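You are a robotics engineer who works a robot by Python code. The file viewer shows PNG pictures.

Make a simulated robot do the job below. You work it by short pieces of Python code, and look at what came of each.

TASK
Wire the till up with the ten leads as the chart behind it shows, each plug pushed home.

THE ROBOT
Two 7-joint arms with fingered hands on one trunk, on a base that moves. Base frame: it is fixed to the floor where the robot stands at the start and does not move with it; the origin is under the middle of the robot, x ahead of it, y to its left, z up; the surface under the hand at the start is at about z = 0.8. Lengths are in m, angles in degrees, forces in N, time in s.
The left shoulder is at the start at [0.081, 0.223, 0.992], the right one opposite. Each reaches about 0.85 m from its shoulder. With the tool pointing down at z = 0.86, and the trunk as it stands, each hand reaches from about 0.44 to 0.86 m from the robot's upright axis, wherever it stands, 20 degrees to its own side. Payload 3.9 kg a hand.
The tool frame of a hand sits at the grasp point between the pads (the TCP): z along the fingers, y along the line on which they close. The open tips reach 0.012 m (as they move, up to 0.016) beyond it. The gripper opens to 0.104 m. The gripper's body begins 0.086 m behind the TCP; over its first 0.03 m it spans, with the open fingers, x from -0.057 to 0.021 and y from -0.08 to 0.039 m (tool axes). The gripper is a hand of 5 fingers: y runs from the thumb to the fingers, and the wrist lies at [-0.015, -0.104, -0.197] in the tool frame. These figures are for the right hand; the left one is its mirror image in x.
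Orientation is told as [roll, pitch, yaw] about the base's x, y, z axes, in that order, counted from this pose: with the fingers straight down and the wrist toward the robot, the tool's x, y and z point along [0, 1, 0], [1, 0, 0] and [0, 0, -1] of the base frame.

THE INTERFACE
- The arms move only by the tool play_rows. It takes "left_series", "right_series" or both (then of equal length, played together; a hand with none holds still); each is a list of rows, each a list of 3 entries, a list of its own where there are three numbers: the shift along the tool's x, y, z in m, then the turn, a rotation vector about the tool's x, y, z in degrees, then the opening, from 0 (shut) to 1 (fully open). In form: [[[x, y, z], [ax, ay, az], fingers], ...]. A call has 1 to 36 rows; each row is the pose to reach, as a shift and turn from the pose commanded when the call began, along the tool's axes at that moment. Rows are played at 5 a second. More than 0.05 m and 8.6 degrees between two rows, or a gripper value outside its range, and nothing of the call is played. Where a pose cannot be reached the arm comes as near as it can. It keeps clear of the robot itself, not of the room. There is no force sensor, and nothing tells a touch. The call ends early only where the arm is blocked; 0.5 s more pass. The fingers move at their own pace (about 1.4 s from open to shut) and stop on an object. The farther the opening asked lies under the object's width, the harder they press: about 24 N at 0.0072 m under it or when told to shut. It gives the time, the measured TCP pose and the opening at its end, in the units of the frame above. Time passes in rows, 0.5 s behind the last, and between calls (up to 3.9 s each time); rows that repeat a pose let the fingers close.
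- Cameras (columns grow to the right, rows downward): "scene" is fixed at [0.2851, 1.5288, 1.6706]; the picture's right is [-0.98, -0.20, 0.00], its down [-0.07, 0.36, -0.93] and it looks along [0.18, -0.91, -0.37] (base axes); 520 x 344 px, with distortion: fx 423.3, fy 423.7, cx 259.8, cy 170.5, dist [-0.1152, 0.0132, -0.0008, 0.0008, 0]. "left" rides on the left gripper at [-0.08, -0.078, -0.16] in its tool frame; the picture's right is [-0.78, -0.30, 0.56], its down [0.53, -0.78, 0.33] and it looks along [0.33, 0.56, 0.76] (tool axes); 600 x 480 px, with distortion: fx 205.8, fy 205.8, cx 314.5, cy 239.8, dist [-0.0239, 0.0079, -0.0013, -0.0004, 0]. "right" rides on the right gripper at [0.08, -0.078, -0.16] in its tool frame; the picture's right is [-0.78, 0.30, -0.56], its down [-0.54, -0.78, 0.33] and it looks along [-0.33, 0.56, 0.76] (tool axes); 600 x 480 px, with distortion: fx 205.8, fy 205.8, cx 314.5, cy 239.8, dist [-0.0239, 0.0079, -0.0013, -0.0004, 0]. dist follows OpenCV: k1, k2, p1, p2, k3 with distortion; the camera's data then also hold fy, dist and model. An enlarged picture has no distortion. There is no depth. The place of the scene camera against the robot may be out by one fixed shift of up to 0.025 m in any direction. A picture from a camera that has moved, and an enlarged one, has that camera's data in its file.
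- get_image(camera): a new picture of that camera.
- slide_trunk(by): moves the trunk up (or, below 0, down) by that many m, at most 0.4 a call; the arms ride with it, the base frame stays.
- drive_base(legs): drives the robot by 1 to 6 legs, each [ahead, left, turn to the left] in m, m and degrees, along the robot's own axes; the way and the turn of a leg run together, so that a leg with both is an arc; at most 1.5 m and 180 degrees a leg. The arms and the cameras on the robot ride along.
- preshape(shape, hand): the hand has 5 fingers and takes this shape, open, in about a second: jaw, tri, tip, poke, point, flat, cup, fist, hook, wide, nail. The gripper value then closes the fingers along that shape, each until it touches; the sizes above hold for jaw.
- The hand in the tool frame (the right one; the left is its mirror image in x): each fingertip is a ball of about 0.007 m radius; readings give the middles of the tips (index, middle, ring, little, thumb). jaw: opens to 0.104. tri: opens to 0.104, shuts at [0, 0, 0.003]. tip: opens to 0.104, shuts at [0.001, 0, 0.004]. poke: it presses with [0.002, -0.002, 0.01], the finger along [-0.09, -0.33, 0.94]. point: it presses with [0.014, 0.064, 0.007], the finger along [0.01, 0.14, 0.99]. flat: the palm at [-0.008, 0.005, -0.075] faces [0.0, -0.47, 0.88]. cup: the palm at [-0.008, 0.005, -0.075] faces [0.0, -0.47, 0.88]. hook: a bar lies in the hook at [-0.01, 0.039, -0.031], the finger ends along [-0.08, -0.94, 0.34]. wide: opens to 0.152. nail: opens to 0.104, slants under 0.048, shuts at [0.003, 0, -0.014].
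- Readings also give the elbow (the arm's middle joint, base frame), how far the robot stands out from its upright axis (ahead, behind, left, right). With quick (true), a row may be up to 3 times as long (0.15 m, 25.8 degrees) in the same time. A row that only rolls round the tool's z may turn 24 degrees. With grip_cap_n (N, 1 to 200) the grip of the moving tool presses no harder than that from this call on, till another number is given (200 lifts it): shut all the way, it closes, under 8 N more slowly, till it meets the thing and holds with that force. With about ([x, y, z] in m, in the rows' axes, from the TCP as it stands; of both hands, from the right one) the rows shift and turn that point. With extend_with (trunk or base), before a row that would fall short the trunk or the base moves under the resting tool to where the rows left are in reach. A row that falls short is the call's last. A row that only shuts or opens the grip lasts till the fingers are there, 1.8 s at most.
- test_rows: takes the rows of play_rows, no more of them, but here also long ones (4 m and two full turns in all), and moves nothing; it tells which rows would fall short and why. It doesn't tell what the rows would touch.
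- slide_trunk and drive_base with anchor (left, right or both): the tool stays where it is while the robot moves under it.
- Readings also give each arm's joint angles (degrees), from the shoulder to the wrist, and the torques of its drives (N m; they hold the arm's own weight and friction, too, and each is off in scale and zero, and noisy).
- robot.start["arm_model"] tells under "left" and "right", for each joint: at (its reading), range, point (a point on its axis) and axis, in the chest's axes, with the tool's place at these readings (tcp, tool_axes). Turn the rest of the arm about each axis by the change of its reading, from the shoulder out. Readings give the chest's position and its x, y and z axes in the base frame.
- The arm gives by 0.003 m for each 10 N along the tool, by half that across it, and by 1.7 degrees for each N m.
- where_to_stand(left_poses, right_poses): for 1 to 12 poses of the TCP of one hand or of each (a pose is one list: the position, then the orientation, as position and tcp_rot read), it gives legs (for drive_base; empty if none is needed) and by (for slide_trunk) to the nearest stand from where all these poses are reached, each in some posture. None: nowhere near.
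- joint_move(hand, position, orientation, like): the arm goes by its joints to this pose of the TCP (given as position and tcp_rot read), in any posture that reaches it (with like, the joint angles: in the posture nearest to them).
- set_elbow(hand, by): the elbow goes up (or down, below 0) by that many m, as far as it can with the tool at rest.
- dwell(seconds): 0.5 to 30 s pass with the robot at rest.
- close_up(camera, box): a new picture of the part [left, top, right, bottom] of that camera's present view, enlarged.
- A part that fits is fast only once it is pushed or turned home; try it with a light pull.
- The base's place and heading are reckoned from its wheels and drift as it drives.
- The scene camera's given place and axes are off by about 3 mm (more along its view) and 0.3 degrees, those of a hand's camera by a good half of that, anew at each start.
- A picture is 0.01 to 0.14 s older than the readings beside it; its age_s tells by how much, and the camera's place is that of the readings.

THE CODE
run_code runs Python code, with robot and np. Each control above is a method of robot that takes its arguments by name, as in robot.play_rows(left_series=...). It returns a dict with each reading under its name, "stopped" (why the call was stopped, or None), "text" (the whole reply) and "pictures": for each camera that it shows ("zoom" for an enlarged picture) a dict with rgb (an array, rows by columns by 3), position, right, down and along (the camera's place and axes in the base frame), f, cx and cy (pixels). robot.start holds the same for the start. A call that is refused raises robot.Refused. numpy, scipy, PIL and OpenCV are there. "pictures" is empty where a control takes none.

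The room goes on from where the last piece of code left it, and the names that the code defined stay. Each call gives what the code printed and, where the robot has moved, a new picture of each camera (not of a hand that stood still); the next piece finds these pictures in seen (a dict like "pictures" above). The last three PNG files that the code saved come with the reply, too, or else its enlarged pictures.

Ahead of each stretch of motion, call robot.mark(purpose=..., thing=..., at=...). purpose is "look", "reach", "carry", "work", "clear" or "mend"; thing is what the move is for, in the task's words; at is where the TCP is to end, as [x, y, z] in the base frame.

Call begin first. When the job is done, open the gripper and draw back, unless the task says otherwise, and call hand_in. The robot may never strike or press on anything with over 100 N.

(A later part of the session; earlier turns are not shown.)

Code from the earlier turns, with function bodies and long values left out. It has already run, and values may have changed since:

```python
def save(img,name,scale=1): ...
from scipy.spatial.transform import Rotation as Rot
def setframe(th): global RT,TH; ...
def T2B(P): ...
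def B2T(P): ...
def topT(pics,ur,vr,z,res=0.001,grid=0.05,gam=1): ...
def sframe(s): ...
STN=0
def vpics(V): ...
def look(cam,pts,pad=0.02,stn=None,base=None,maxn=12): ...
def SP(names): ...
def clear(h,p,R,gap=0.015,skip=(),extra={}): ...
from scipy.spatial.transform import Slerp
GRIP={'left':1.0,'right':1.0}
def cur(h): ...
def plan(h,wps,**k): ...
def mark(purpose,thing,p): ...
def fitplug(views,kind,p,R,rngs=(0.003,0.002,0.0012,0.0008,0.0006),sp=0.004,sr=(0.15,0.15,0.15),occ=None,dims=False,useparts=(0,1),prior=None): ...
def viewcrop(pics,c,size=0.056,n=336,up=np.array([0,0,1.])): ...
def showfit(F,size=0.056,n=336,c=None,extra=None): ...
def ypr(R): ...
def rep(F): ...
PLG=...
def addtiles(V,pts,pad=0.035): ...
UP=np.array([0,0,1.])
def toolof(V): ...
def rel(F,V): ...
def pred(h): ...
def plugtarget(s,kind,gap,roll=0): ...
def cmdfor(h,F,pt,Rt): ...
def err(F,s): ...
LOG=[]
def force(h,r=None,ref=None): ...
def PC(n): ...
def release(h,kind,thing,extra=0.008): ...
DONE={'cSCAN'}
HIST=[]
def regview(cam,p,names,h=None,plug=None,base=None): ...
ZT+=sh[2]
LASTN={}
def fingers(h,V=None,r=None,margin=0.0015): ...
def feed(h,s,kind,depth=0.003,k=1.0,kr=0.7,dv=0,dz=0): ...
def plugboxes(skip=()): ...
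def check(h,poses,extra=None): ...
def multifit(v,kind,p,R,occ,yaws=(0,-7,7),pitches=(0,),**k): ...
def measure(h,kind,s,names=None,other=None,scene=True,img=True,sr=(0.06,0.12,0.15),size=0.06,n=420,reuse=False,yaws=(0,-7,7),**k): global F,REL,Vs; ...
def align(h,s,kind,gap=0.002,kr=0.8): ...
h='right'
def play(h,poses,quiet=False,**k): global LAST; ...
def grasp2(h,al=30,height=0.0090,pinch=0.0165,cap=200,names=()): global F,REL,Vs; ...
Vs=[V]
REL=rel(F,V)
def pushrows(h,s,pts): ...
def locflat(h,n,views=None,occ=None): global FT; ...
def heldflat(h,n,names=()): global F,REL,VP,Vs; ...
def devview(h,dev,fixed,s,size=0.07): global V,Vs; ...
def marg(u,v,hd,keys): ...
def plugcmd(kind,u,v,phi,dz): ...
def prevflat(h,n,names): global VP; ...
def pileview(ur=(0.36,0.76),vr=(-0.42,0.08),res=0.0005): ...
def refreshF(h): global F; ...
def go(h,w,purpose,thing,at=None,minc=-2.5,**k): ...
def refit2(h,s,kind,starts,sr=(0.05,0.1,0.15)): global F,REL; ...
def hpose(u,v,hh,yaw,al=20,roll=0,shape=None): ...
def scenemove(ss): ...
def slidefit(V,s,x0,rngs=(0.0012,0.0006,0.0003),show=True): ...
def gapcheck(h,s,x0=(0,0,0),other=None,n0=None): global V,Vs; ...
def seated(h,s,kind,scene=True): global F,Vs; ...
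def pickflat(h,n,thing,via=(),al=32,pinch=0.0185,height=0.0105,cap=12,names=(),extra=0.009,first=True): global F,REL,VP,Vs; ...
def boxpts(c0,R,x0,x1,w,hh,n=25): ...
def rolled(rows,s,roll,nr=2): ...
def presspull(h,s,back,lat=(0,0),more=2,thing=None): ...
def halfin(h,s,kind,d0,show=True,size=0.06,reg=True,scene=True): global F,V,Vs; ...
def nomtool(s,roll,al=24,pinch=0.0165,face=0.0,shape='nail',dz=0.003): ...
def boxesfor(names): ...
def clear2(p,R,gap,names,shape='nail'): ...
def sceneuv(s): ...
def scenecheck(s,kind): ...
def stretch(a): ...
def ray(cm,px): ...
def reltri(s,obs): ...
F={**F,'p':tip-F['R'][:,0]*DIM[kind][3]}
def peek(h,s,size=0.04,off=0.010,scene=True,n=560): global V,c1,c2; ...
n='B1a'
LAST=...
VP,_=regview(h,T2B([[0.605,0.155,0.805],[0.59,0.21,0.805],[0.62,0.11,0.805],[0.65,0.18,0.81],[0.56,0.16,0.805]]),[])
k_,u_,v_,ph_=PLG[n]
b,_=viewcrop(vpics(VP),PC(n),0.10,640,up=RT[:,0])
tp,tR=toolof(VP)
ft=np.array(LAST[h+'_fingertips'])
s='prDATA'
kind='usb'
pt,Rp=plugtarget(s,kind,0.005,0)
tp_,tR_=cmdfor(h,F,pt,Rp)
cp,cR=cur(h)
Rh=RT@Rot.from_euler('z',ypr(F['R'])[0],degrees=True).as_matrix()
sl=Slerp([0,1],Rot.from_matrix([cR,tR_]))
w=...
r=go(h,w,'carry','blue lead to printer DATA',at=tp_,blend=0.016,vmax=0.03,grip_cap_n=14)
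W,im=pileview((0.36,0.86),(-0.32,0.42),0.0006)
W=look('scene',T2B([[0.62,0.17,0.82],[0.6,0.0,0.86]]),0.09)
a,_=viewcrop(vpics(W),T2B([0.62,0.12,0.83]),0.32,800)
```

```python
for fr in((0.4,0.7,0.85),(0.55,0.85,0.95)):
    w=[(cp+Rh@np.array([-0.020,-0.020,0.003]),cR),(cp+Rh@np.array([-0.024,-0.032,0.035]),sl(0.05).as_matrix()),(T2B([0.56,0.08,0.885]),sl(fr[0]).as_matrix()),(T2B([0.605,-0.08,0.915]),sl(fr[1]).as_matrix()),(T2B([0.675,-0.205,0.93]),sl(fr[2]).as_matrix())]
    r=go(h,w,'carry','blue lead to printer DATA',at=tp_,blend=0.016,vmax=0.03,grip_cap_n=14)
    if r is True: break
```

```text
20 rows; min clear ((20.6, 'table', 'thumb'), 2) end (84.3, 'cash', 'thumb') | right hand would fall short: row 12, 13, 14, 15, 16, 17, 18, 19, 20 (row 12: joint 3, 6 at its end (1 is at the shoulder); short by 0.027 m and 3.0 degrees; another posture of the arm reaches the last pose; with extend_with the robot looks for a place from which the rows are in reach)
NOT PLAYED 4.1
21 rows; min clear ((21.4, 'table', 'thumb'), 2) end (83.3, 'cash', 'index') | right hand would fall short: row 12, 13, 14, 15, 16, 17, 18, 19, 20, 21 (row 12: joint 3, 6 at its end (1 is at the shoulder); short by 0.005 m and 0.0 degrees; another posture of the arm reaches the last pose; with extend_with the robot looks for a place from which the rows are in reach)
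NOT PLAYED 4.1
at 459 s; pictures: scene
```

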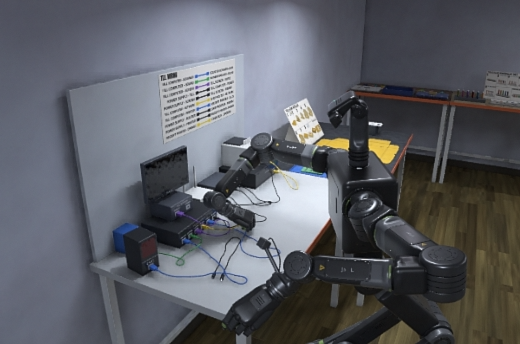

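```python
W,im=pileview((0.36,0.86),(-0.32,0.42),0.0006); save(im,'b.png')
W=look('scene',T2B([[0.62,0.17,0.82],[0.6,0.0,0.86]]),0.09); a,_=viewcrop(vpics(W),T2B([0.62,0.12,0.83]),0.32,800); save(a,'a.png')
```

```text
at 459 s; pictures: b.png, a.png
```

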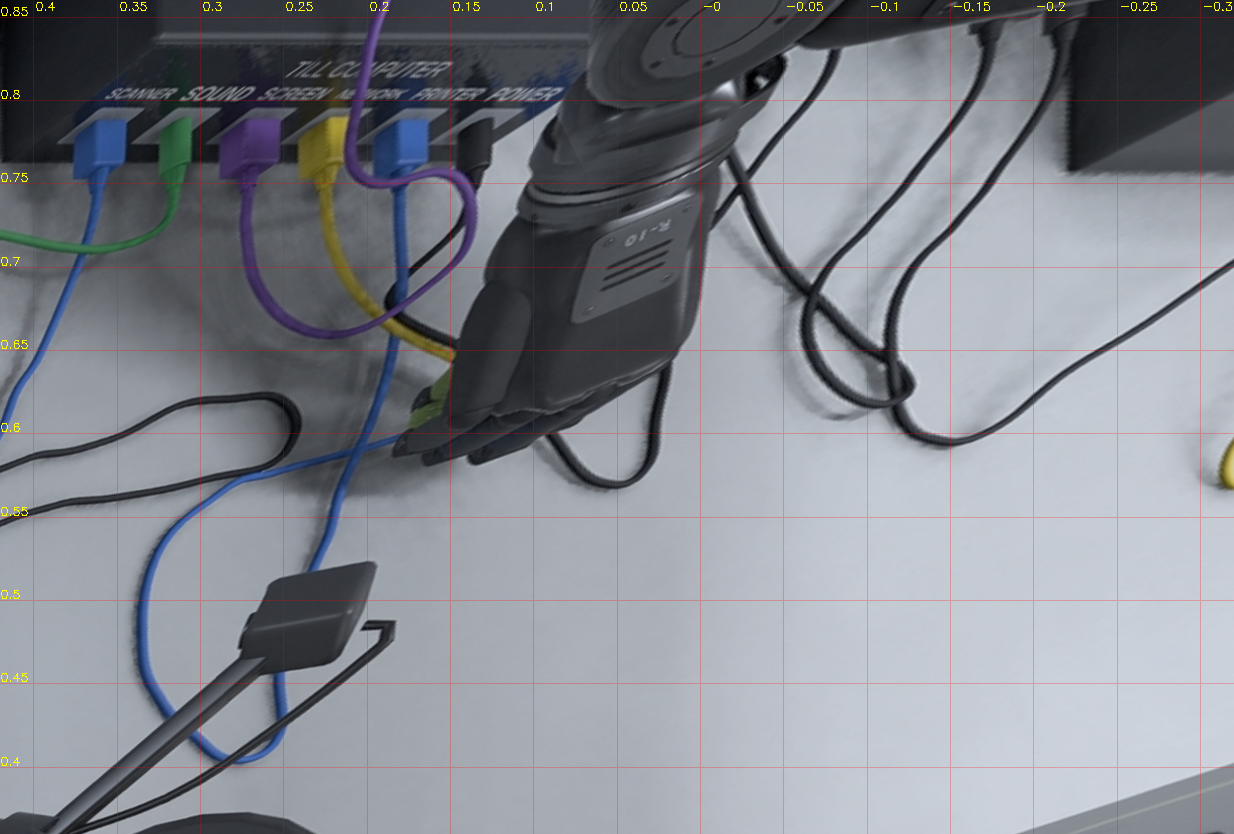

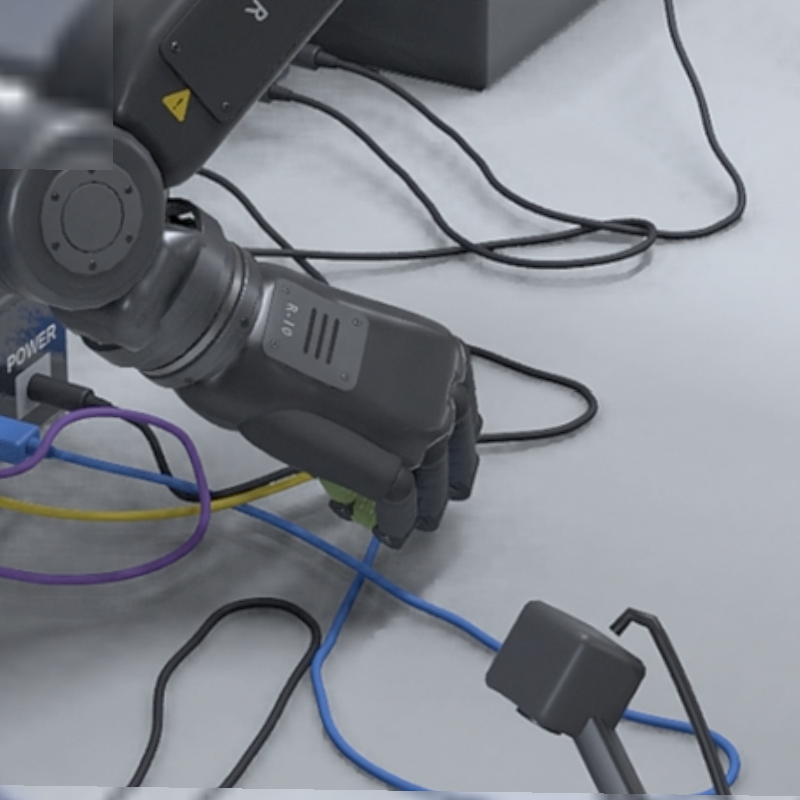

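```python
def cand(vs): return [(cp+Rh@np.array([-0.020,-0.020,0.003]),cR),(cp+Rh@np.array([-0.022,-0.030,0.035]),sl(0.05).as_matrix())]+[(T2B(x[:3]),sl(x[3]).as_matrix()) for x in vs]
CS=[[(0.605,0.11,0.885,0.35),(0.665,0.0,0.905,0.75),(0.69,-0.11,0.92,0.95),(0.70,-0.205,0.93,1)],
    [(0.62,0.12,0.885,0.4),(0.70,0.02,0.90,0.85),(0.72,-0.10,0.92,1),(0.71,-0.205,0.93,1)],
    [(0.59,0.11,0.875,0.6),(0.63,0.0,0.89,1.0),(0.67,-0.11,0.91,1.0),(0.70,-0.205,0.93,1)]]
for vs in CS: t=check(h,plan(h,cand(vs),blend=0.016,vmax=0.03))
```

```text
20 rows; min clear ((22.1, 'table', 'thumb'), 2) end (61.7, 'cash', 'index') | every row is in reach
21 rows; min clear ((22.5, 'table', 'thumb'), 2) end (54.2, 'cash', 'index') | every row is in reach
22 rows; min clear ((22.8, 'table', 'thumb'), 2) end (61.7, 'cash', 'index') | every row is in reach
at 459 s; pictures: scene
```

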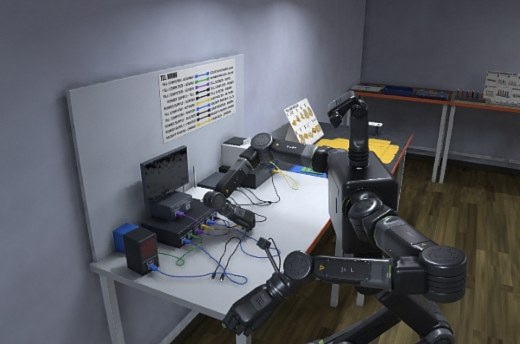

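```python
r=go(h,cand(CS[0]),'carry','blue lead to printer DATA',at=tp_,blend=0.016,vmax=0.03,grip_cap_n=14)
if r is True:
    W=look('scene',T2B([[0.62,0.17,0.82],[0.6,0.0,0.86],[0.66,-0.15,0.88]]),0.09); a,_=viewcrop(vpics(W),T2B([0.63,0.08,0.84]),0.36,900); save(a,'a.png')
```

```text
20 rows; min clear ((22.1, 'table', 'thumb'), 2) end (61.7, 'cash', 'index') | every row is in reach
right t 464.6 at [ 701.3 -203.4  931.3] err [1.3 1.6 1.3] [-0.5 -0.1  0.2] gap 9.5 idx [ 3.3 13.8  5.6] th [ -0.1 -13.3   3.3] q [118, 109, -112, 113, -143, 93, -48] 
   F [-5.1  3.1  2. ]
at 465 s; pictures: scene, right, a.png
```

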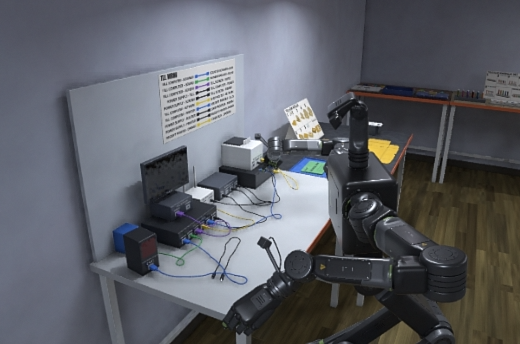

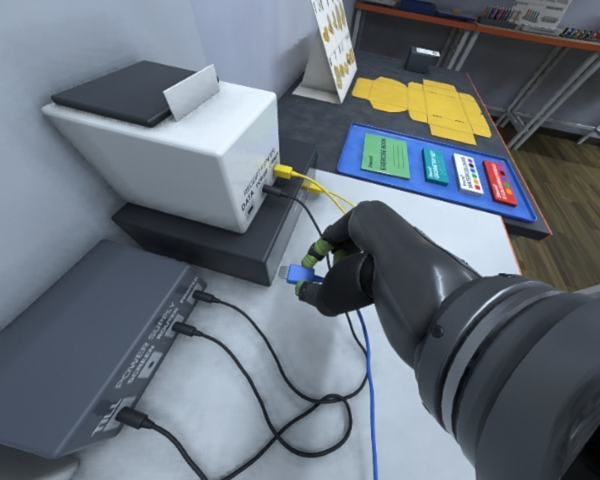

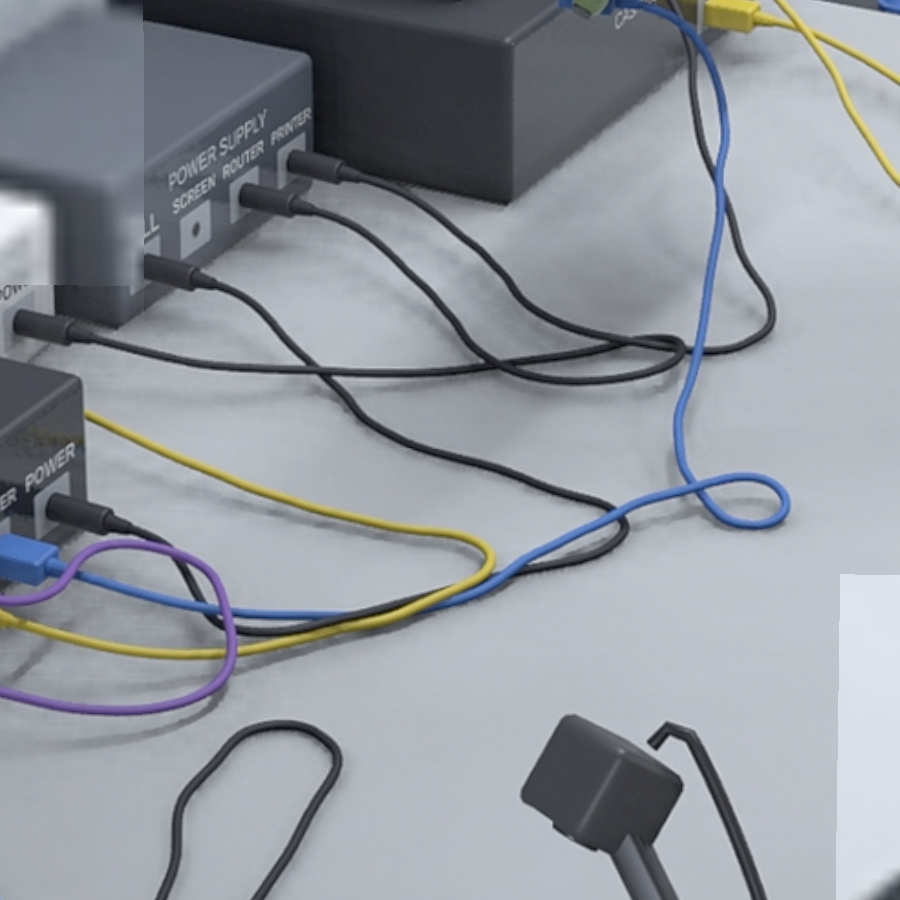

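```python
p_,R_=pred(h); V,_=regview(h,np.array([p_+R_[:,0]*0.003,p_-R_[:,0]*0.016]),['prDATA']); tp,tR=toolof(V)
F=multifit(vpics(V),kind,tp+tR@REL[0],tR@REL[1],fingers(h,V),yaws=(0,-7,7),sr=(0.06,0.12,0.15),sp=0.002); rep(F); REL=rel(F,V); print((REL[0]*1000).round(1)); save(showfit(F,0.06,420),'a.png')
pt,Rp=plugtarget(s,kind,0.005,0); tp_,tR_=cmdfor(h,F,pt,Rp); d_=sframe(s)[1][:,0]
print(clear(h,tp_+d_*0.017,tR_,0.015,extra=plugboxes())[:4])
poses=plan(h,[(tp_-d_*0.028+UP*0.008+RT[:,1]*0.008,tR_),(tp_-d_*0.010+UP*0.001,tR_),(tp_,tR_)],blend=0.012,vmax=0.02); t=check(h,poses)
```

```text
usb [ 721.6 -205.6  921. ] ypr [ 5.  -4.5 -0. ] sd [0.03 0.17 0.35] [1.9 0.6 0.3] [(160, 0.02)] [25.7 17.5 10.9  9.  12.   4.5]
[14.4 -0.6 17.5]
[(8.4, 'printer', 'thumb'), (14.7, 'plug_prPOW', 'index'), (19.1, 'boot_prPOW', 'index'), (23.0, 'cash', 'thumb')]
10 rows; min clear ((18.9, 'plug_prPOW', 'index'), 9) end (18.9, 'plug_prPOW', 'index') | every row is in reach
at 466 s; pictures: scene, a.png
```

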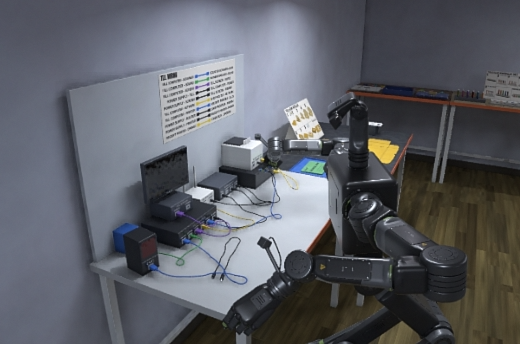

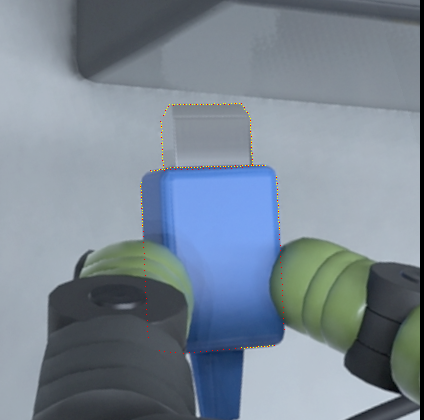

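```python
if 'every row' in t['text']: mark('carry','blue lead to printer DATA',tp_); play(h,poses); LASTN.pop(h,None)
```

```text
right t 468.3 at [ 763.8 -276.9  919.9] err [0.5 1.4 1.8] [-0.1 -0.2  0.1] gap 9.8 idx [ 3.3 13.8  5.6] th [  0.1 -13.3   3.2] q [114, 98, -112, 86, -137, 84, -54] 
   F [-3.6  2.5  1. ]
at 468 s; pictures: scene, right
```

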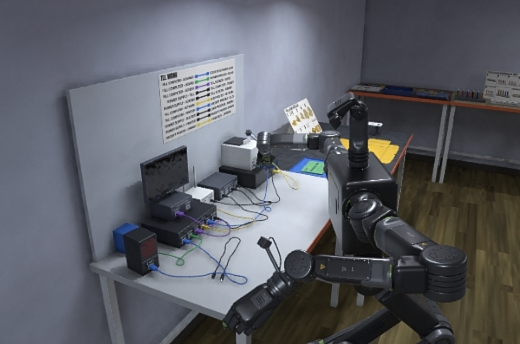

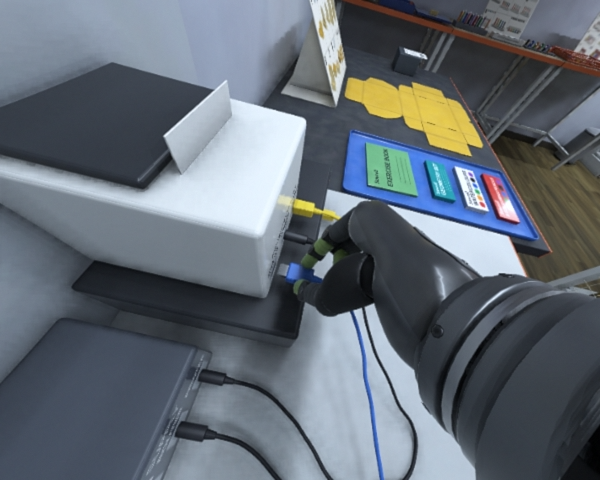

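```python
e=measure(h,kind,s,names=['prDATA'],n=520,size=0.055); RFREE=LAST
W=look('scene',T2B([[0.62,0.17,0.82],[0.6,0.0,0.86],[0.70,-0.2,0.88]]),0.09); a,_=viewcrop(vpics(W),T2B([0.66,0.02,0.85]),0.36,700); save(a,'b.png')
```

```text
own ['prDATA'] [-0.8, 0.8, 0.2] [0.01, 0.05, -0.03] (64, 0.036)
  vs prDATA tip [-6.26  1.59  2.95] face -15.3 ypr [ 0.3 -2.5  3. ] sd [0.04 0.2  0.45] [2.1 1.1 0.6] [(130, 0.03)]
  scene [-0.4, 0.3, -0.5] (59, 0.048)
  vs prDATA tip [-6.24  1.34  2.39] face -15.2 ypr [-0.1 -1.7  0.5] sd [0.03 0.06 0.11] [0.9 0.4 0.3] [(138, 0.03), (88, 0.16)]
  in hand [14.8 -0.9 16.7] actual-cmd [-1.   0.8  0.1]
at 472 s; pictures: a.png, b.png
```

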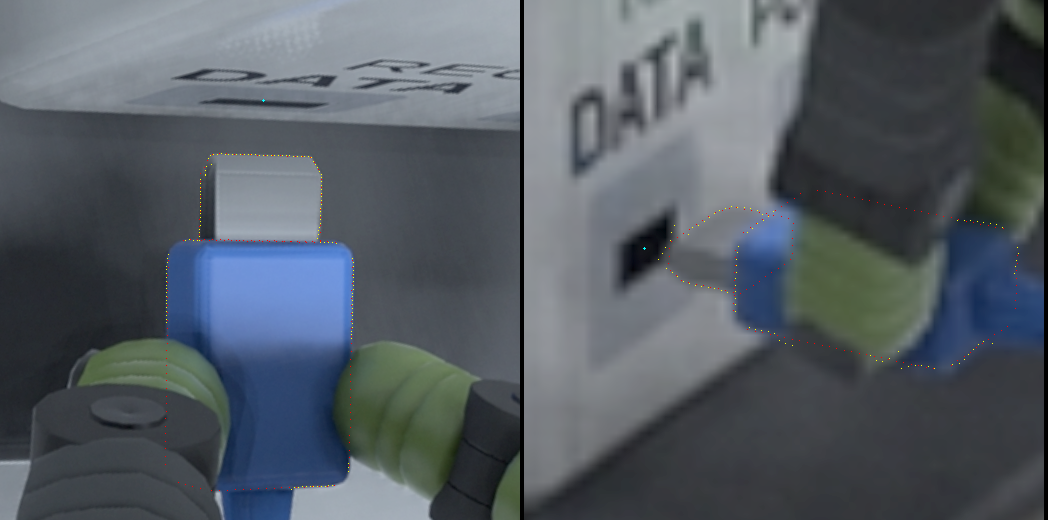

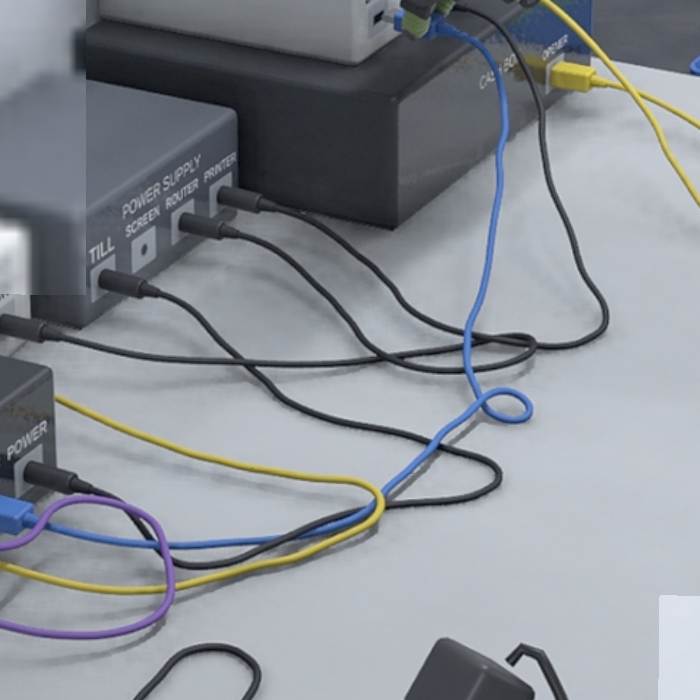

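```python
mark('work','push the blue plug home in printer DATA',cur(h)[0]+sframe(s)[1][:,0]*0.018)
play(h,align(h,s,kind,gap=0.002))
```

```text
right t 472.7 at [ 768.5 -278.2  917.2] err [0.7 1.4 0.8] [-0.3  0.  -0. ] gap 8.9 idx [ 3.3 13.8  5.6] th [  0.1 -13.3   3.2] q [113, 96, -112, 83, -136, 84, -55] 
   F [-3.9  3.3  1.5]
at 473 s; pictures: scene, right
```

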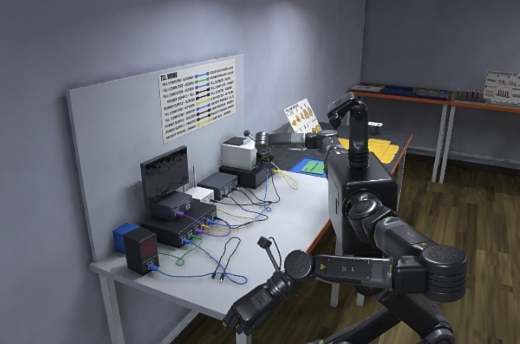

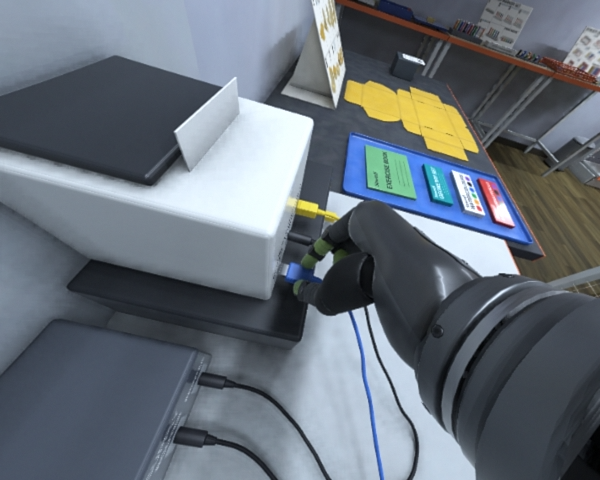

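```python
e=measure(h,kind,s,names=['prDATA'],n=520,size=0.05,yaws=(0,)); RFREE=LAST
```

```text
own [] [-0.7, 2.6, -1.4] [-0.0, -0.01, -0.02] (60, 0.142)
  vs prDATA tip [-0.93  2.12 -1.69] face -9.9 ypr [0.5 1.6 3.4] sd [0.07 0.16 0.37] [2.  1.2 0.6] [(136, 0.04)]
  scene [-0.3, 0.1, -0.6] (55, 0.121)
  vs prDATA tip [-1.24  3.03  0.31] face -10.2 ypr [ 1.3 -0.4 -2.3] sd [0.04 0.06 0.11] [0.9 0.4 0.3] [(148, 0.08), (84, 0.17)]
  in hand [16.8 -2.7 14.2] actual-cmd [-1.3  1.9 -2.6]
at 475 s; pictures: a.png
```

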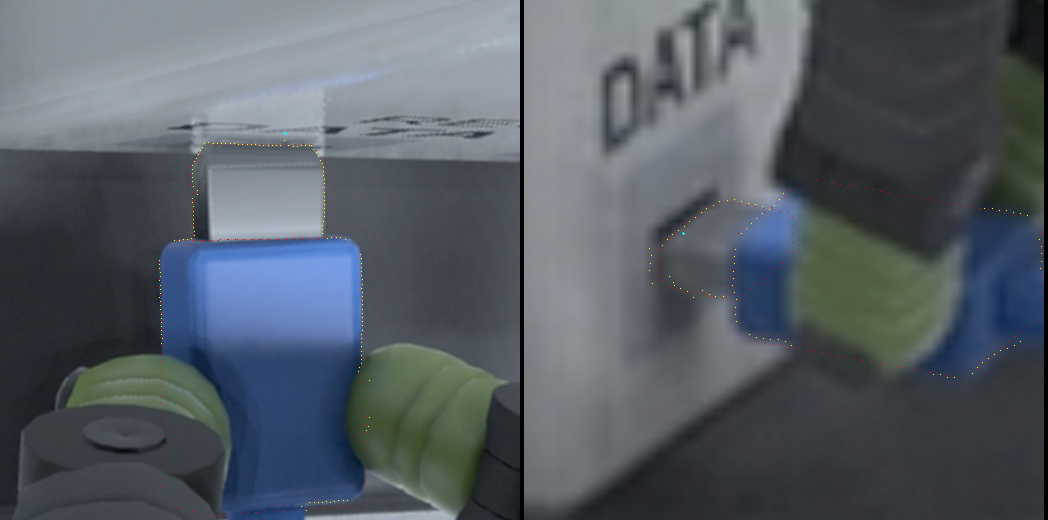

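```python
Vo,Wo=HIST[-2][3][:2]; V,W=Vs[:2]; V['n']=Vo['n'].copy(); W['n']=Wo['n'].copy(); LASTN[h]=(STN,V['n'].copy())
REL=rel(HIST[-2][2],Vo); tp,tR=toolof(V); pr=(tp+tR@REL[0],tR@REL[1]); err(dict(F,p=pr[0],R=pr[1]),s)
F=fitplug([vpics(V),vpics(W)],kind,*pr,occ=fingers(h,V,margin=0.0005),sr=(0.04,0.06,0.06),sp=0.001,rngs=(0.0012,0.0006)); e=err(F,s); REL=rel(F,V)
save(showfit(F,0.05,520,c=F['p']-F['R'][:,0]*0.002,extra=SP([s])),'a.png')
```

```text
vs prDATA tip [-2.   -0.72 -1.12] face -11.0 ypr [-0.1 -0.1  0. ] sd [0.04 0.06 0.11] [0.9 0.4 0.3] [(148, 0.08), (84, 0.17)]
  vs prDATA tip [-0.74  0.09 -0.45] face -9.7 ypr [ 1.2 -0.3 -0. ] sd [0.03 0.06 0.12] [1.  0.5 0.3] [(141, 0.06), (84, 0.28)]
at 475 s; pictures: a.png
```

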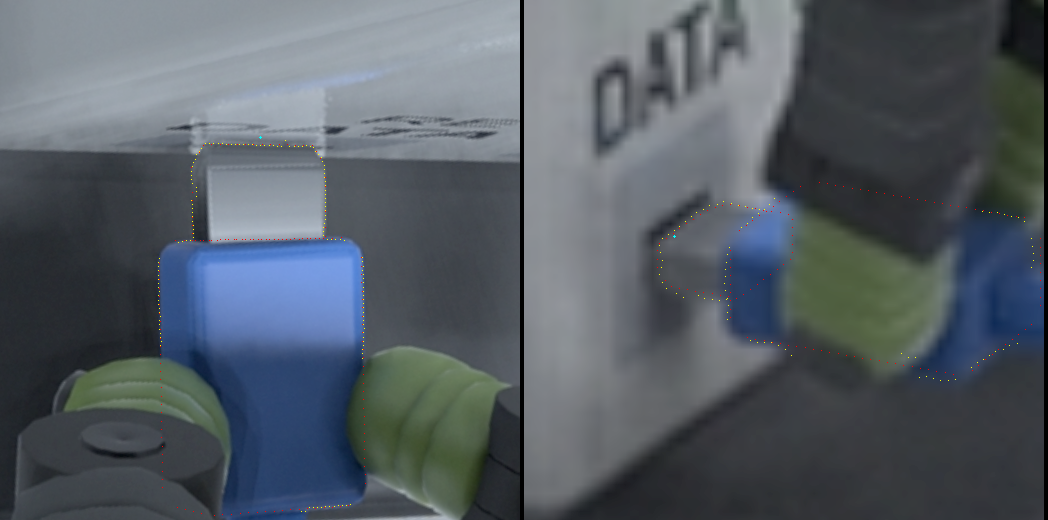

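```python
rows=feed(h,s,kind,depth=0.006); play(h,rows); f_=force(h,LAST,RFREE)[0]; print(f_)
```

```text
right t 476.3 at [ 772.5 -280.7  918.1] err [-2.1 -1.4  1.2] [ 0.2  0.2 -0. ] gap 9.1 idx [ 3.7 14.2  5.4] th [ -0.6 -13.5   3. ] q [113, 94, -112, 82, -135, 84, -55] 
   F [ 3.   2.3 -1.3]
[ 6.7 -0.9 -2.6]
at 476 s; pictures: scene, right
```

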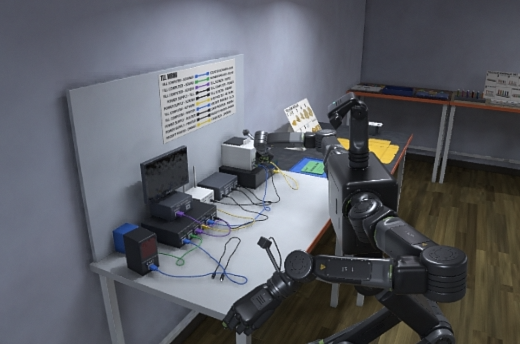

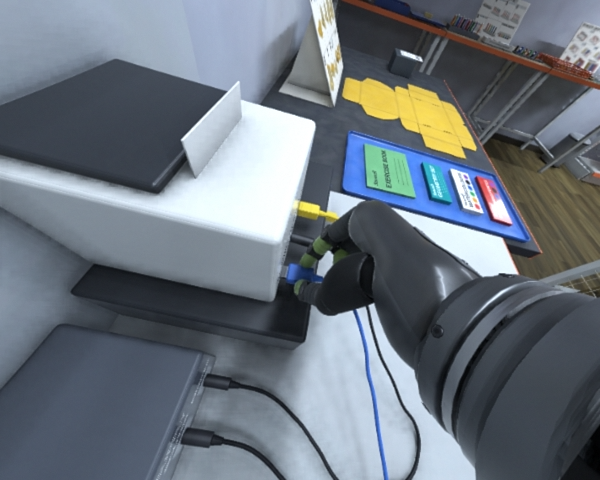

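```python
halfin(h,s,kind,(-3,-4.5,-6,-8),size=0.05,reg=False)
```

```text
vs prDATA tip [2.87 0.61 0.74] face -6.1 ypr [ 1.   2.7 -1.3] sd [0.07 0.1  0.25] [1.3 0.7 0.4] [(99, 0.04), (53, 0.4)]
   index on plug [-17.2 -13.    5. ]
   thumb on plug [-17.4  15.1   5.6]
at 476 s; pictures: a.png
```

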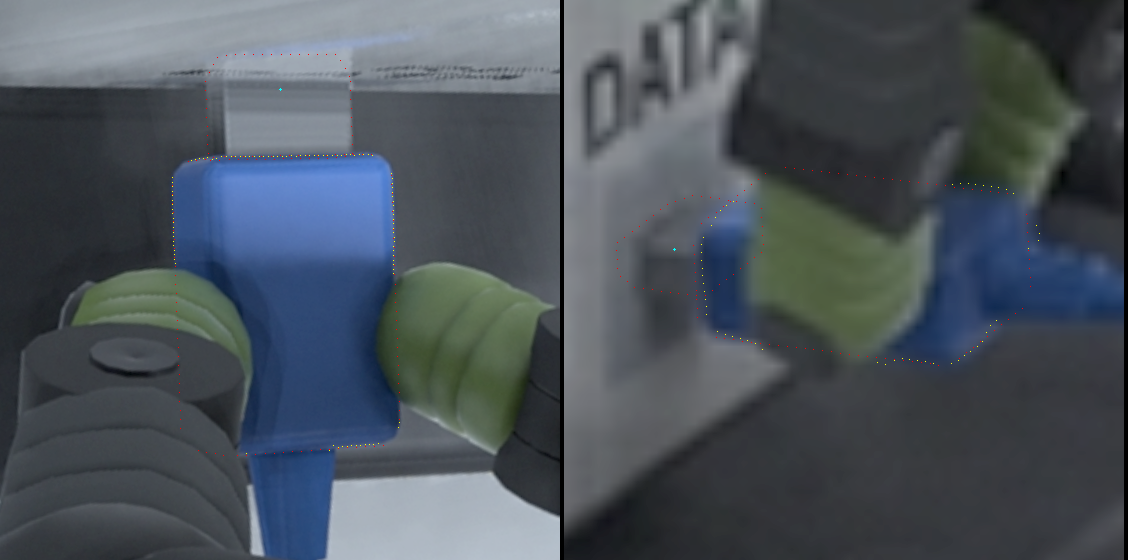

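```python
play(h,pushrows(h,s,[[1.3,0.5,0],[2.6,1.0,0]])); print(force(h,LAST,RFREE)[0])
play(h,pushrows(h,s,[[0.7,0.2,0],[2.5,0.7,0],[4.5,1.3,0],[6.0,1.8,0]]),grip_cap_n=200); print(force(h,LAST,RFREE)[0])
```

```text
right t 477.1 at [ 775.5 -276.5  919.8] err [-1.7  1.8  2.9] [ 0.2  0.2 -0. ] gap 8.4 idx [ 0.4 14.3  5. ] th [ -0.6 -13.5   3. ] q [112, 94, -112, 81, -135, 84, -55] 
   F [2.4 1.7 0.2]
[ 6.2 -1.4 -1.1]
right t 478.1 at [ 777.8 -276.7  920.5] err [-5.3 -0.2  3.6] [ 0.1  0.4 -0.3] gap 9.1 idx [ 0.2 15.1  5.4] th [ -1.7 -11.    2. ] q [112, 93, -112, 80, -134, 83, -55] 
   F [ 9.9  2.3 -2.5]
[13.6 -0.8 -3.8]
at 478 s; pictures: scene, right
```

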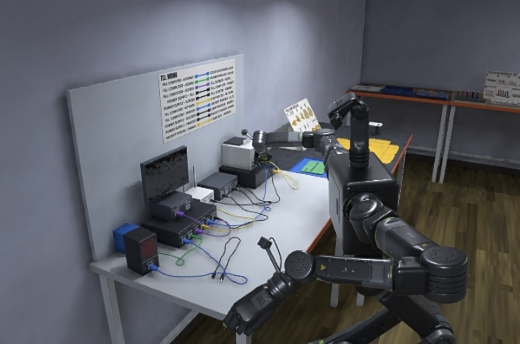

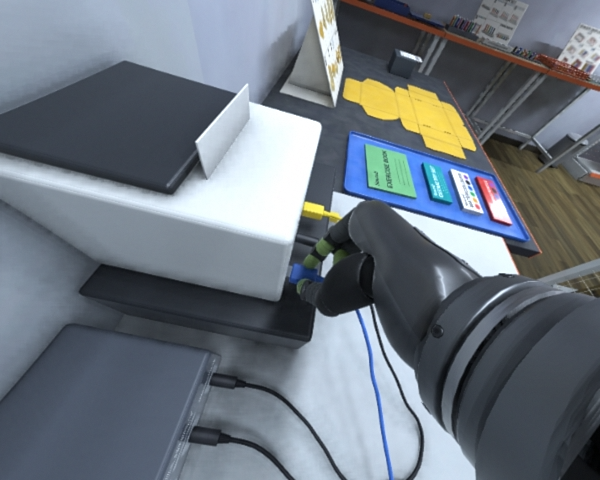

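```python
halfin(h,s,kind,(0,-1.5,-3,-4.5,-6),size=0.05,reg=False)
```

```text
vs prDATA tip [ 7.76 -0.62  0.57] face -1.2 ypr [0.2 0.8 3.1] sd [0.09 0.14 0.3 ] [1.9 0.9 0.5] [(83, 0.04), (42, 0.38)]
   index on plug [-21.3 -11.    7.5]
   thumb on plug [-20.3  15.3   7.9]
at 478 s; pictures: a.png
```

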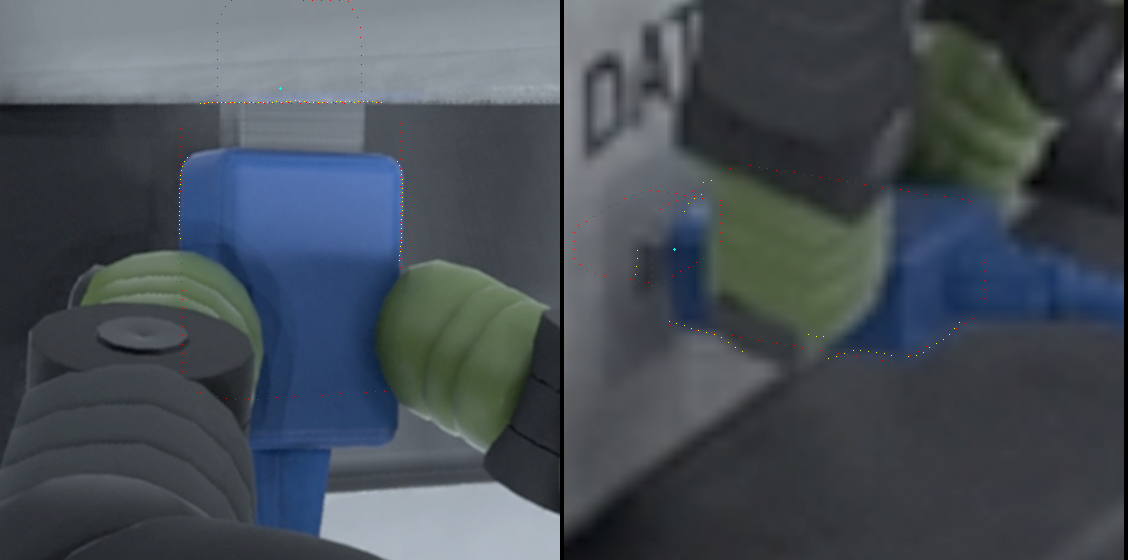

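```python
play(h,pushrows(h,s,[[0.5,0,-1.0],[1.2,0.1,-2.0],[2.5,0.3,-2.7],[4,0.6,-3.0]])); print(force(h,LAST,RFREE)[0])
```

```text
right t 479.4 at [ 781.4 -275.5  915.9] err [-5.7  0.4  2. ] [ 0.   0.2 -0.3] gap 9.1 idx [ 0.2 15.1  5.4] th [ -1.7 -11.    2. ] q [112, 92, -113, 79, -134, 83, -54] 
   F [10.   4.1 -4.5]
[13.7  1.  -5.7]
at 479 s; pictures: scene, right
```

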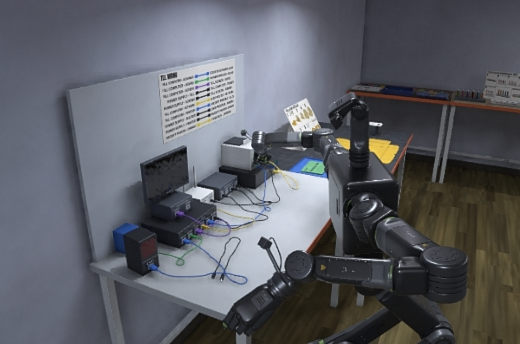

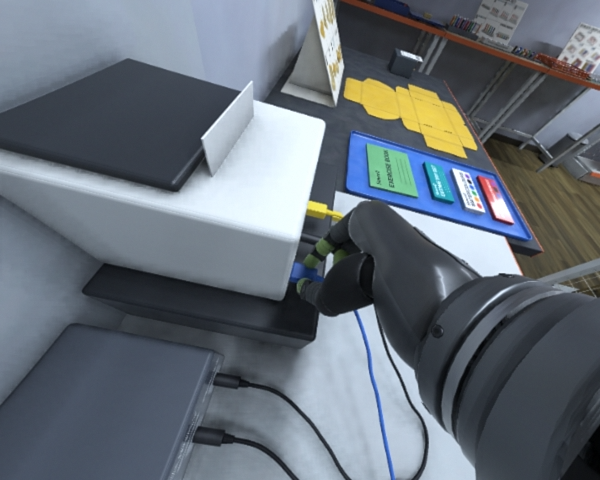

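```python
peek(h,s,size=0.05,off=0.017)
```

```text
at 479 s; pictures: a.png
```

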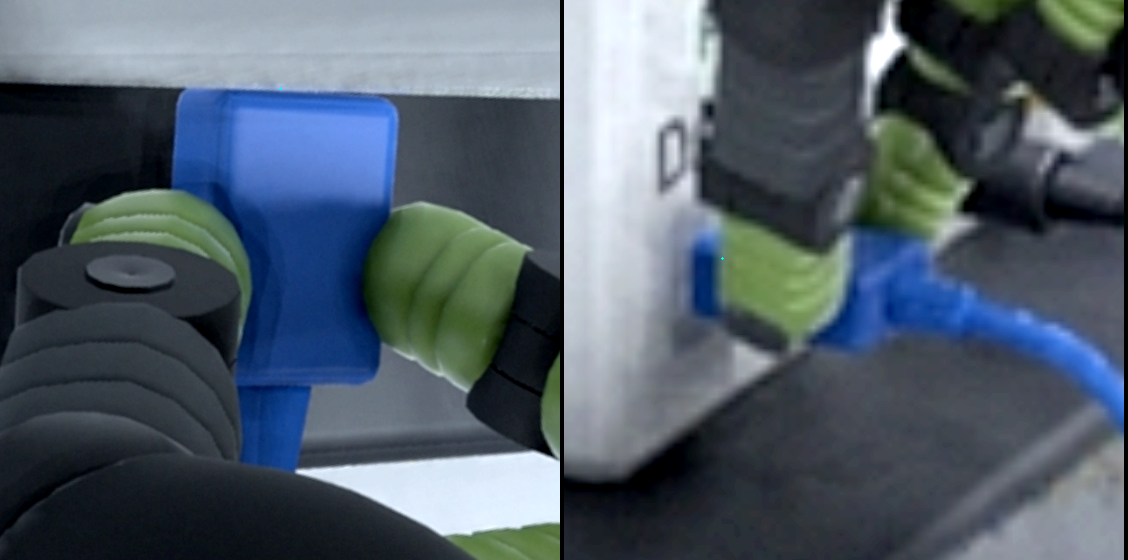

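```python
play(h,pushrows(h,s,[[1.0,-0.4,0.7],[2.2,-0.6,1.2],[2.2,-0.6,1.2]])); print(force(h,LAST,RFREE)[0])
presspull(h,s,11.0,(-2.5,1.0),0,'printer DATA')
```

```text
right t 480.1 at [ 783.3 -276.5  917.4] err [-6.  -0.1  2.3] [ 0.1  0.3 -0.3] gap 8.6 idx [ 0.2 15.1  5.4] th [ -3.9 -10.5   2.2] q [112, 92, -112, 78, -134, 83, -55] 
   F [10.6  3.6 -2.1]
[14.2  0.5 -3.3]
right t 481.6 at [ 779.6 -277.   917.4] err [1.3 2.  1.3] [ 0.3 -0.3  0.5] gap 8.5 idx [ 0.  14.1  5.1] th [ -0.6 -12.2   2.8] q [112, 94, -112, 80, -135, 83, -55] 
   F [-7.6  1.3 -0.1]
[-3.8 -1.8 -1.5]
at 482 s; pictures: scene
```

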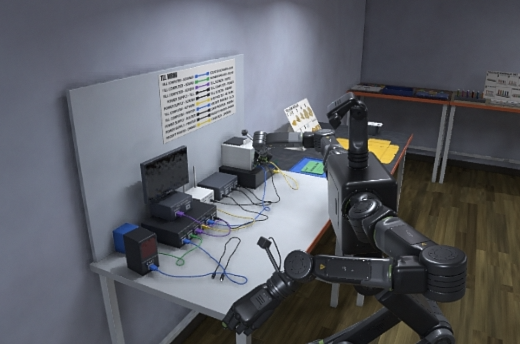

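```python
peek(h,s,size=0.045,off=0.014)
W,im=pileview((0.36,0.86),(-0.1,0.64),0.0006); save(im,'b.png')
```

```text
at 482 s; pictures: a.png, b.png
```

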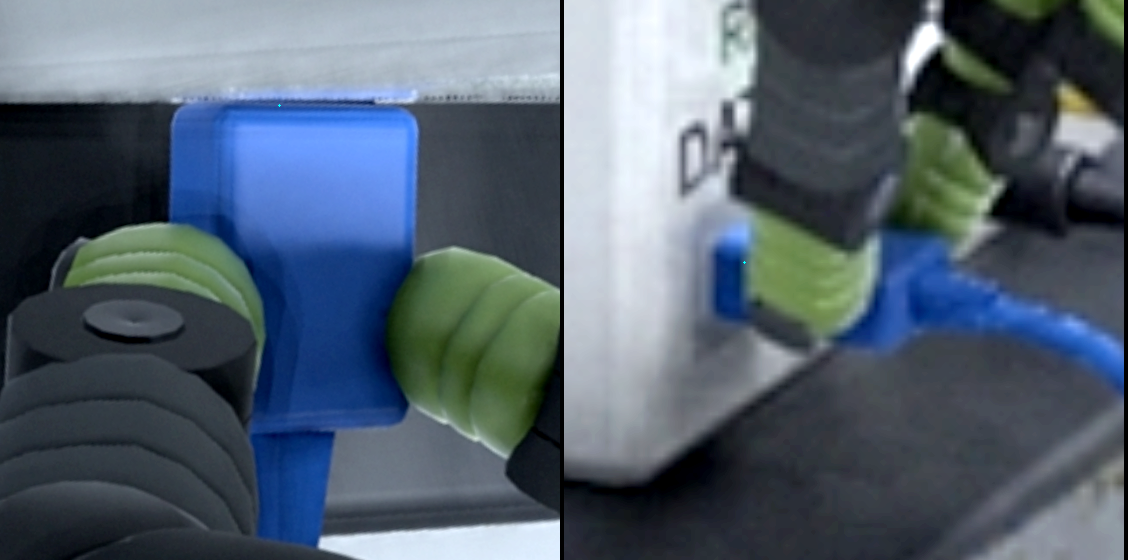

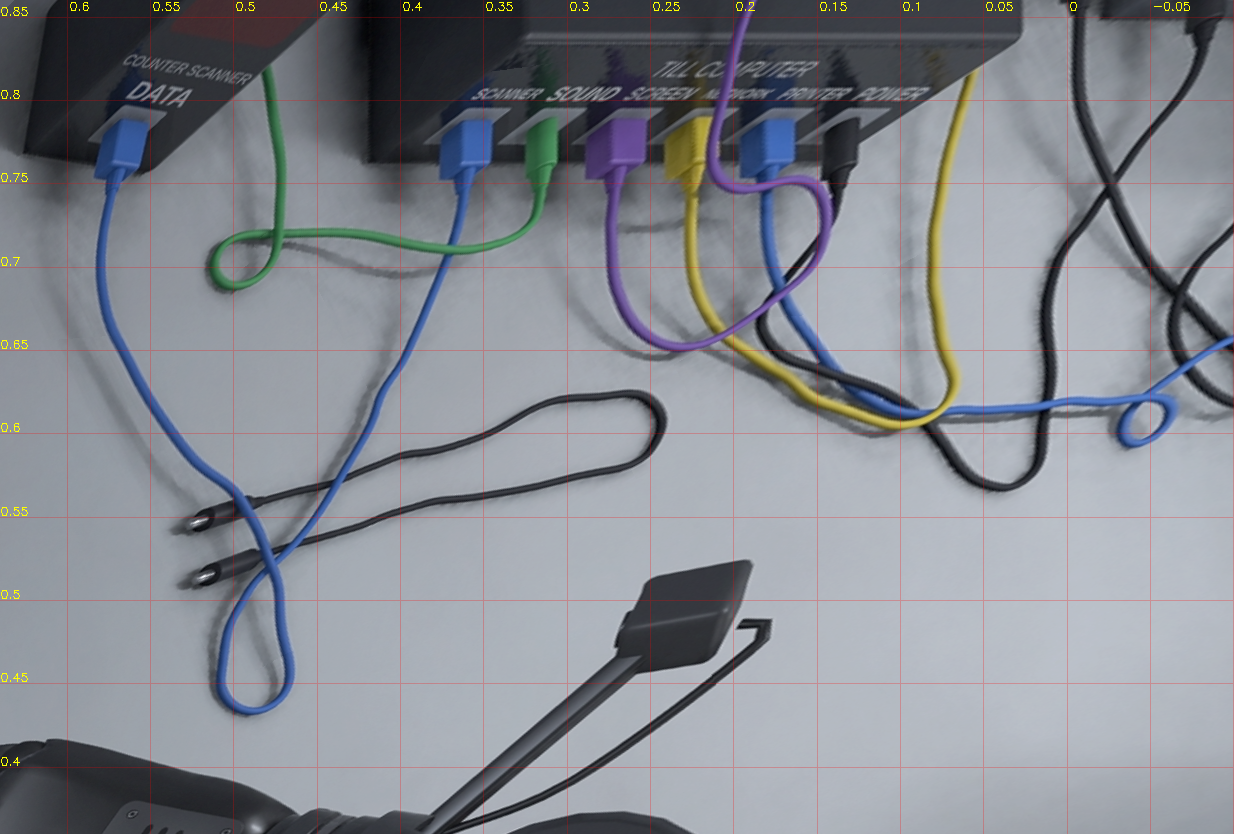

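```python
for hh_,r_ in LOG:
    if hh_=='right' and r_['right_shape']=='tip' and r_['right_finger_gap']<0.0075:
        P_=B2T(np.array(r_['right_position'])); 
        if P_[2]<0.815 and P_[0]<0.72: print(r_['text'][:9].strip(),(P_*1000).round(1),r_['right_tcp_rot'],r_['right_finger_gap'],np.array(r_['right_fingertips'])[[0,4]].tolist())
W=look('scene',T2B([[0.555,0.40,0.80]]),0.08)
im=topT(vpics(W),(0.49,0.63),(0.31,0.55),ZT+0.002,res=0.00025,grid=0.02,gam=0.8); save(im,'a.png')
```

```text
t: 77.2
l [696.5 337.6 812. ] [26.7, -0.1, 177.4] 0.0069 [[0.0012, 0.0098, 0.0053], [0.0005, -0.0132, 0.0032]]
t: 313.8 [ 686.9 -102.3  813.1] [19.9, 10.3, -119.6] 0.0 [[0.0013, 0.0065, 0.005], [0.0011, -0.0097, 0.0052]]
at 482 s; pictures: a.png
```

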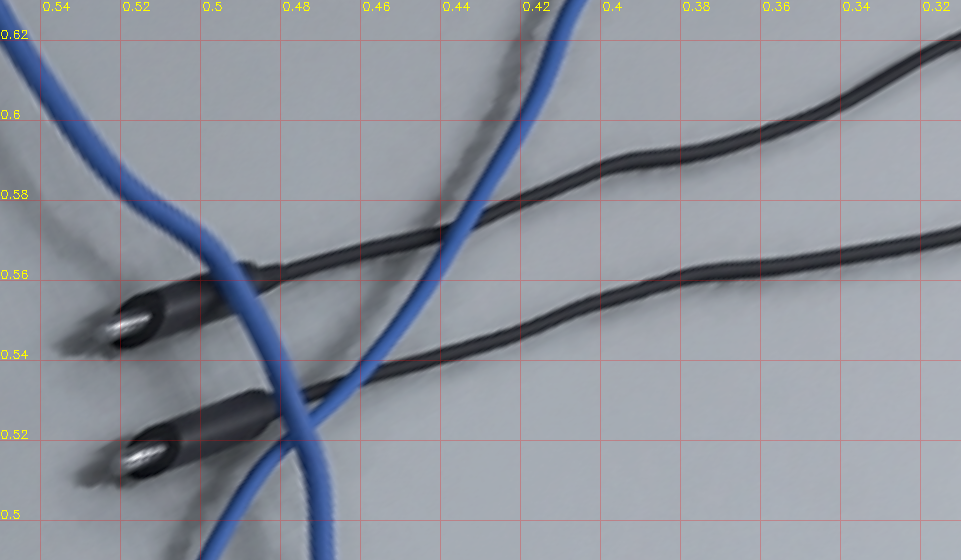

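```python
release(h,'usb','plug in printer DATA',0.008); DONE.add('prDATA')
cp,cR=cur(h); g=0.016/0.104; uc,vc,yc=0.5535,0.405,107
w=[(cp-cR[:,2]*0.014+UP*0.022,cR,GRIP[h]),hpose(0.71,-0.16,0.16,15,28)+(g,),hpose(0.61,0.15,0.14,65,22)+(g,),hpose(uc+0.008,vc-0.03,0.075,yc-8,18)+(g,),hpose(uc,vc,0.045,yc,18)+(g,),hpose(uc,vc,0.026,yc,18)+(g,)]
r=go(h,w,'reach','black lead for the screen, under the blue one',at=hpose(uc,vc,0.007,yc,18)[0],blend=0.035)
```

```text
right t 483.8 at [ 779.7 -277.8  917.2] err [1.3 1.1 1.1] [0.2 0.1 0.1] gap 26.6 idx [ 0.2 20.7  4.5] th [  0.1 -20.5   2.7] q [112, 94, -112, 80, -134, 83, -55] 
   F [-2.6  2.5 -0. ]
23 rows; min clear ((19.0, 'table', 'thumb'), 22) end (19.0, 'table', 'thumb') | right hand would fall short: row 13, 14 (row 13: joint 4 at its end (1 is at the shoulder); short by 0.02 m and 3.0 degrees; another posture of the arm reaches the last pose; with extend_with the robot looks for a place from which the rows are in reach)
NOT PLAYED 5.8
at 484 s; pictures: scene, right
```

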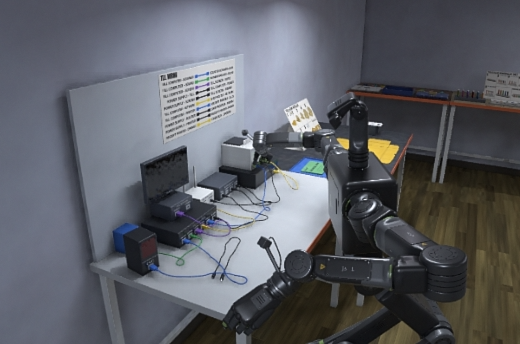

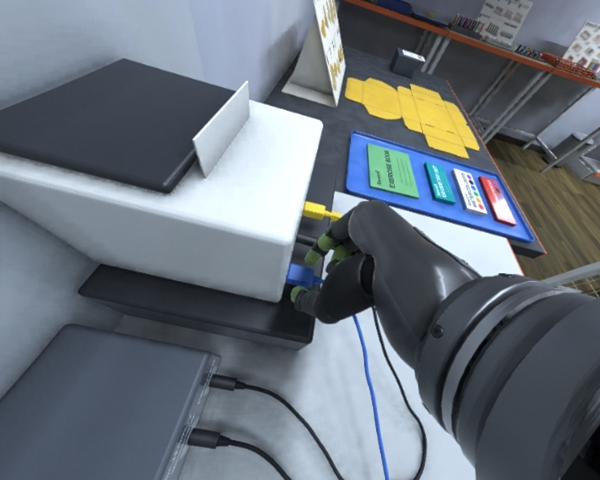

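```python
if r is True:
    LASTN.pop(h,None); pts=T2B([[uc,vc,0.801],[0.53,0.47,0.805]]); VP,_=regview(h,pts,[]); addtiles(VP,pts,0.045)
    im=topT(vpics(VP),(0.49,0.63),(0.35,0.55),ZT+0.002,res=0.0002,grid=0.02,gam=0.8); save(im,'a.png')
    tp,tR=toolof(VP); print([(B2T(tp+tR@f_)*1000).round(1) for f_ in np.array(LAST[h+'_fingertips'])[[0,4]]])
    save(scenecheck('prDATA','usb'),'b.png')
```

```text
at 484 s; pictures: none, as the robot has not moved
```

```python
for vs in([(0.72,-0.16,0.155,12,28),(0.67,0.13,0.125,50,22),(0.60,0.30,0.10,85,20)],[(0.73,-0.16,0.15,10,28),(0.69,0.10,0.115,35,22),(0.62,0.29,0.10,75,18)]):
    w=[(cp-cR[:,2]*0.014+UP*0.022,cR,GRIP[h])]+[hpose(*x)+(g,) for x in vs]+[hpose(uc+0.004,vc-0.012,0.06,yc-4,18)+(g,),hpose(uc,vc,0.04,yc,18)+(g,),hpose(uc,vc,0.026,yc,18)+(g,)]
    r=go(h,w,'reach','black lead for the screen, under the blue one',at=hpose(uc,vc,0.007,yc,18)[0],blend=0.035)
    if r is True: break
```

```text
23 rows; min clear ((19.0, 'table', 'thumb'), 22) end (19.0, 'table', 'thumb') | every row is in reach
right t 489.5 at [553.6 403.5 828.1] err [-0.3 -0.3 -0.6] [0.  0.2 0.1] gap 16.0 idx [ 0.2 14.8  3.5] th [ -0.3 -16.    2.7] q [98, 36, -119, 123, -147, 63, -56] 
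   F [-2.9 -6.1  5.2]
at 489 s; pictures: scene, right
```

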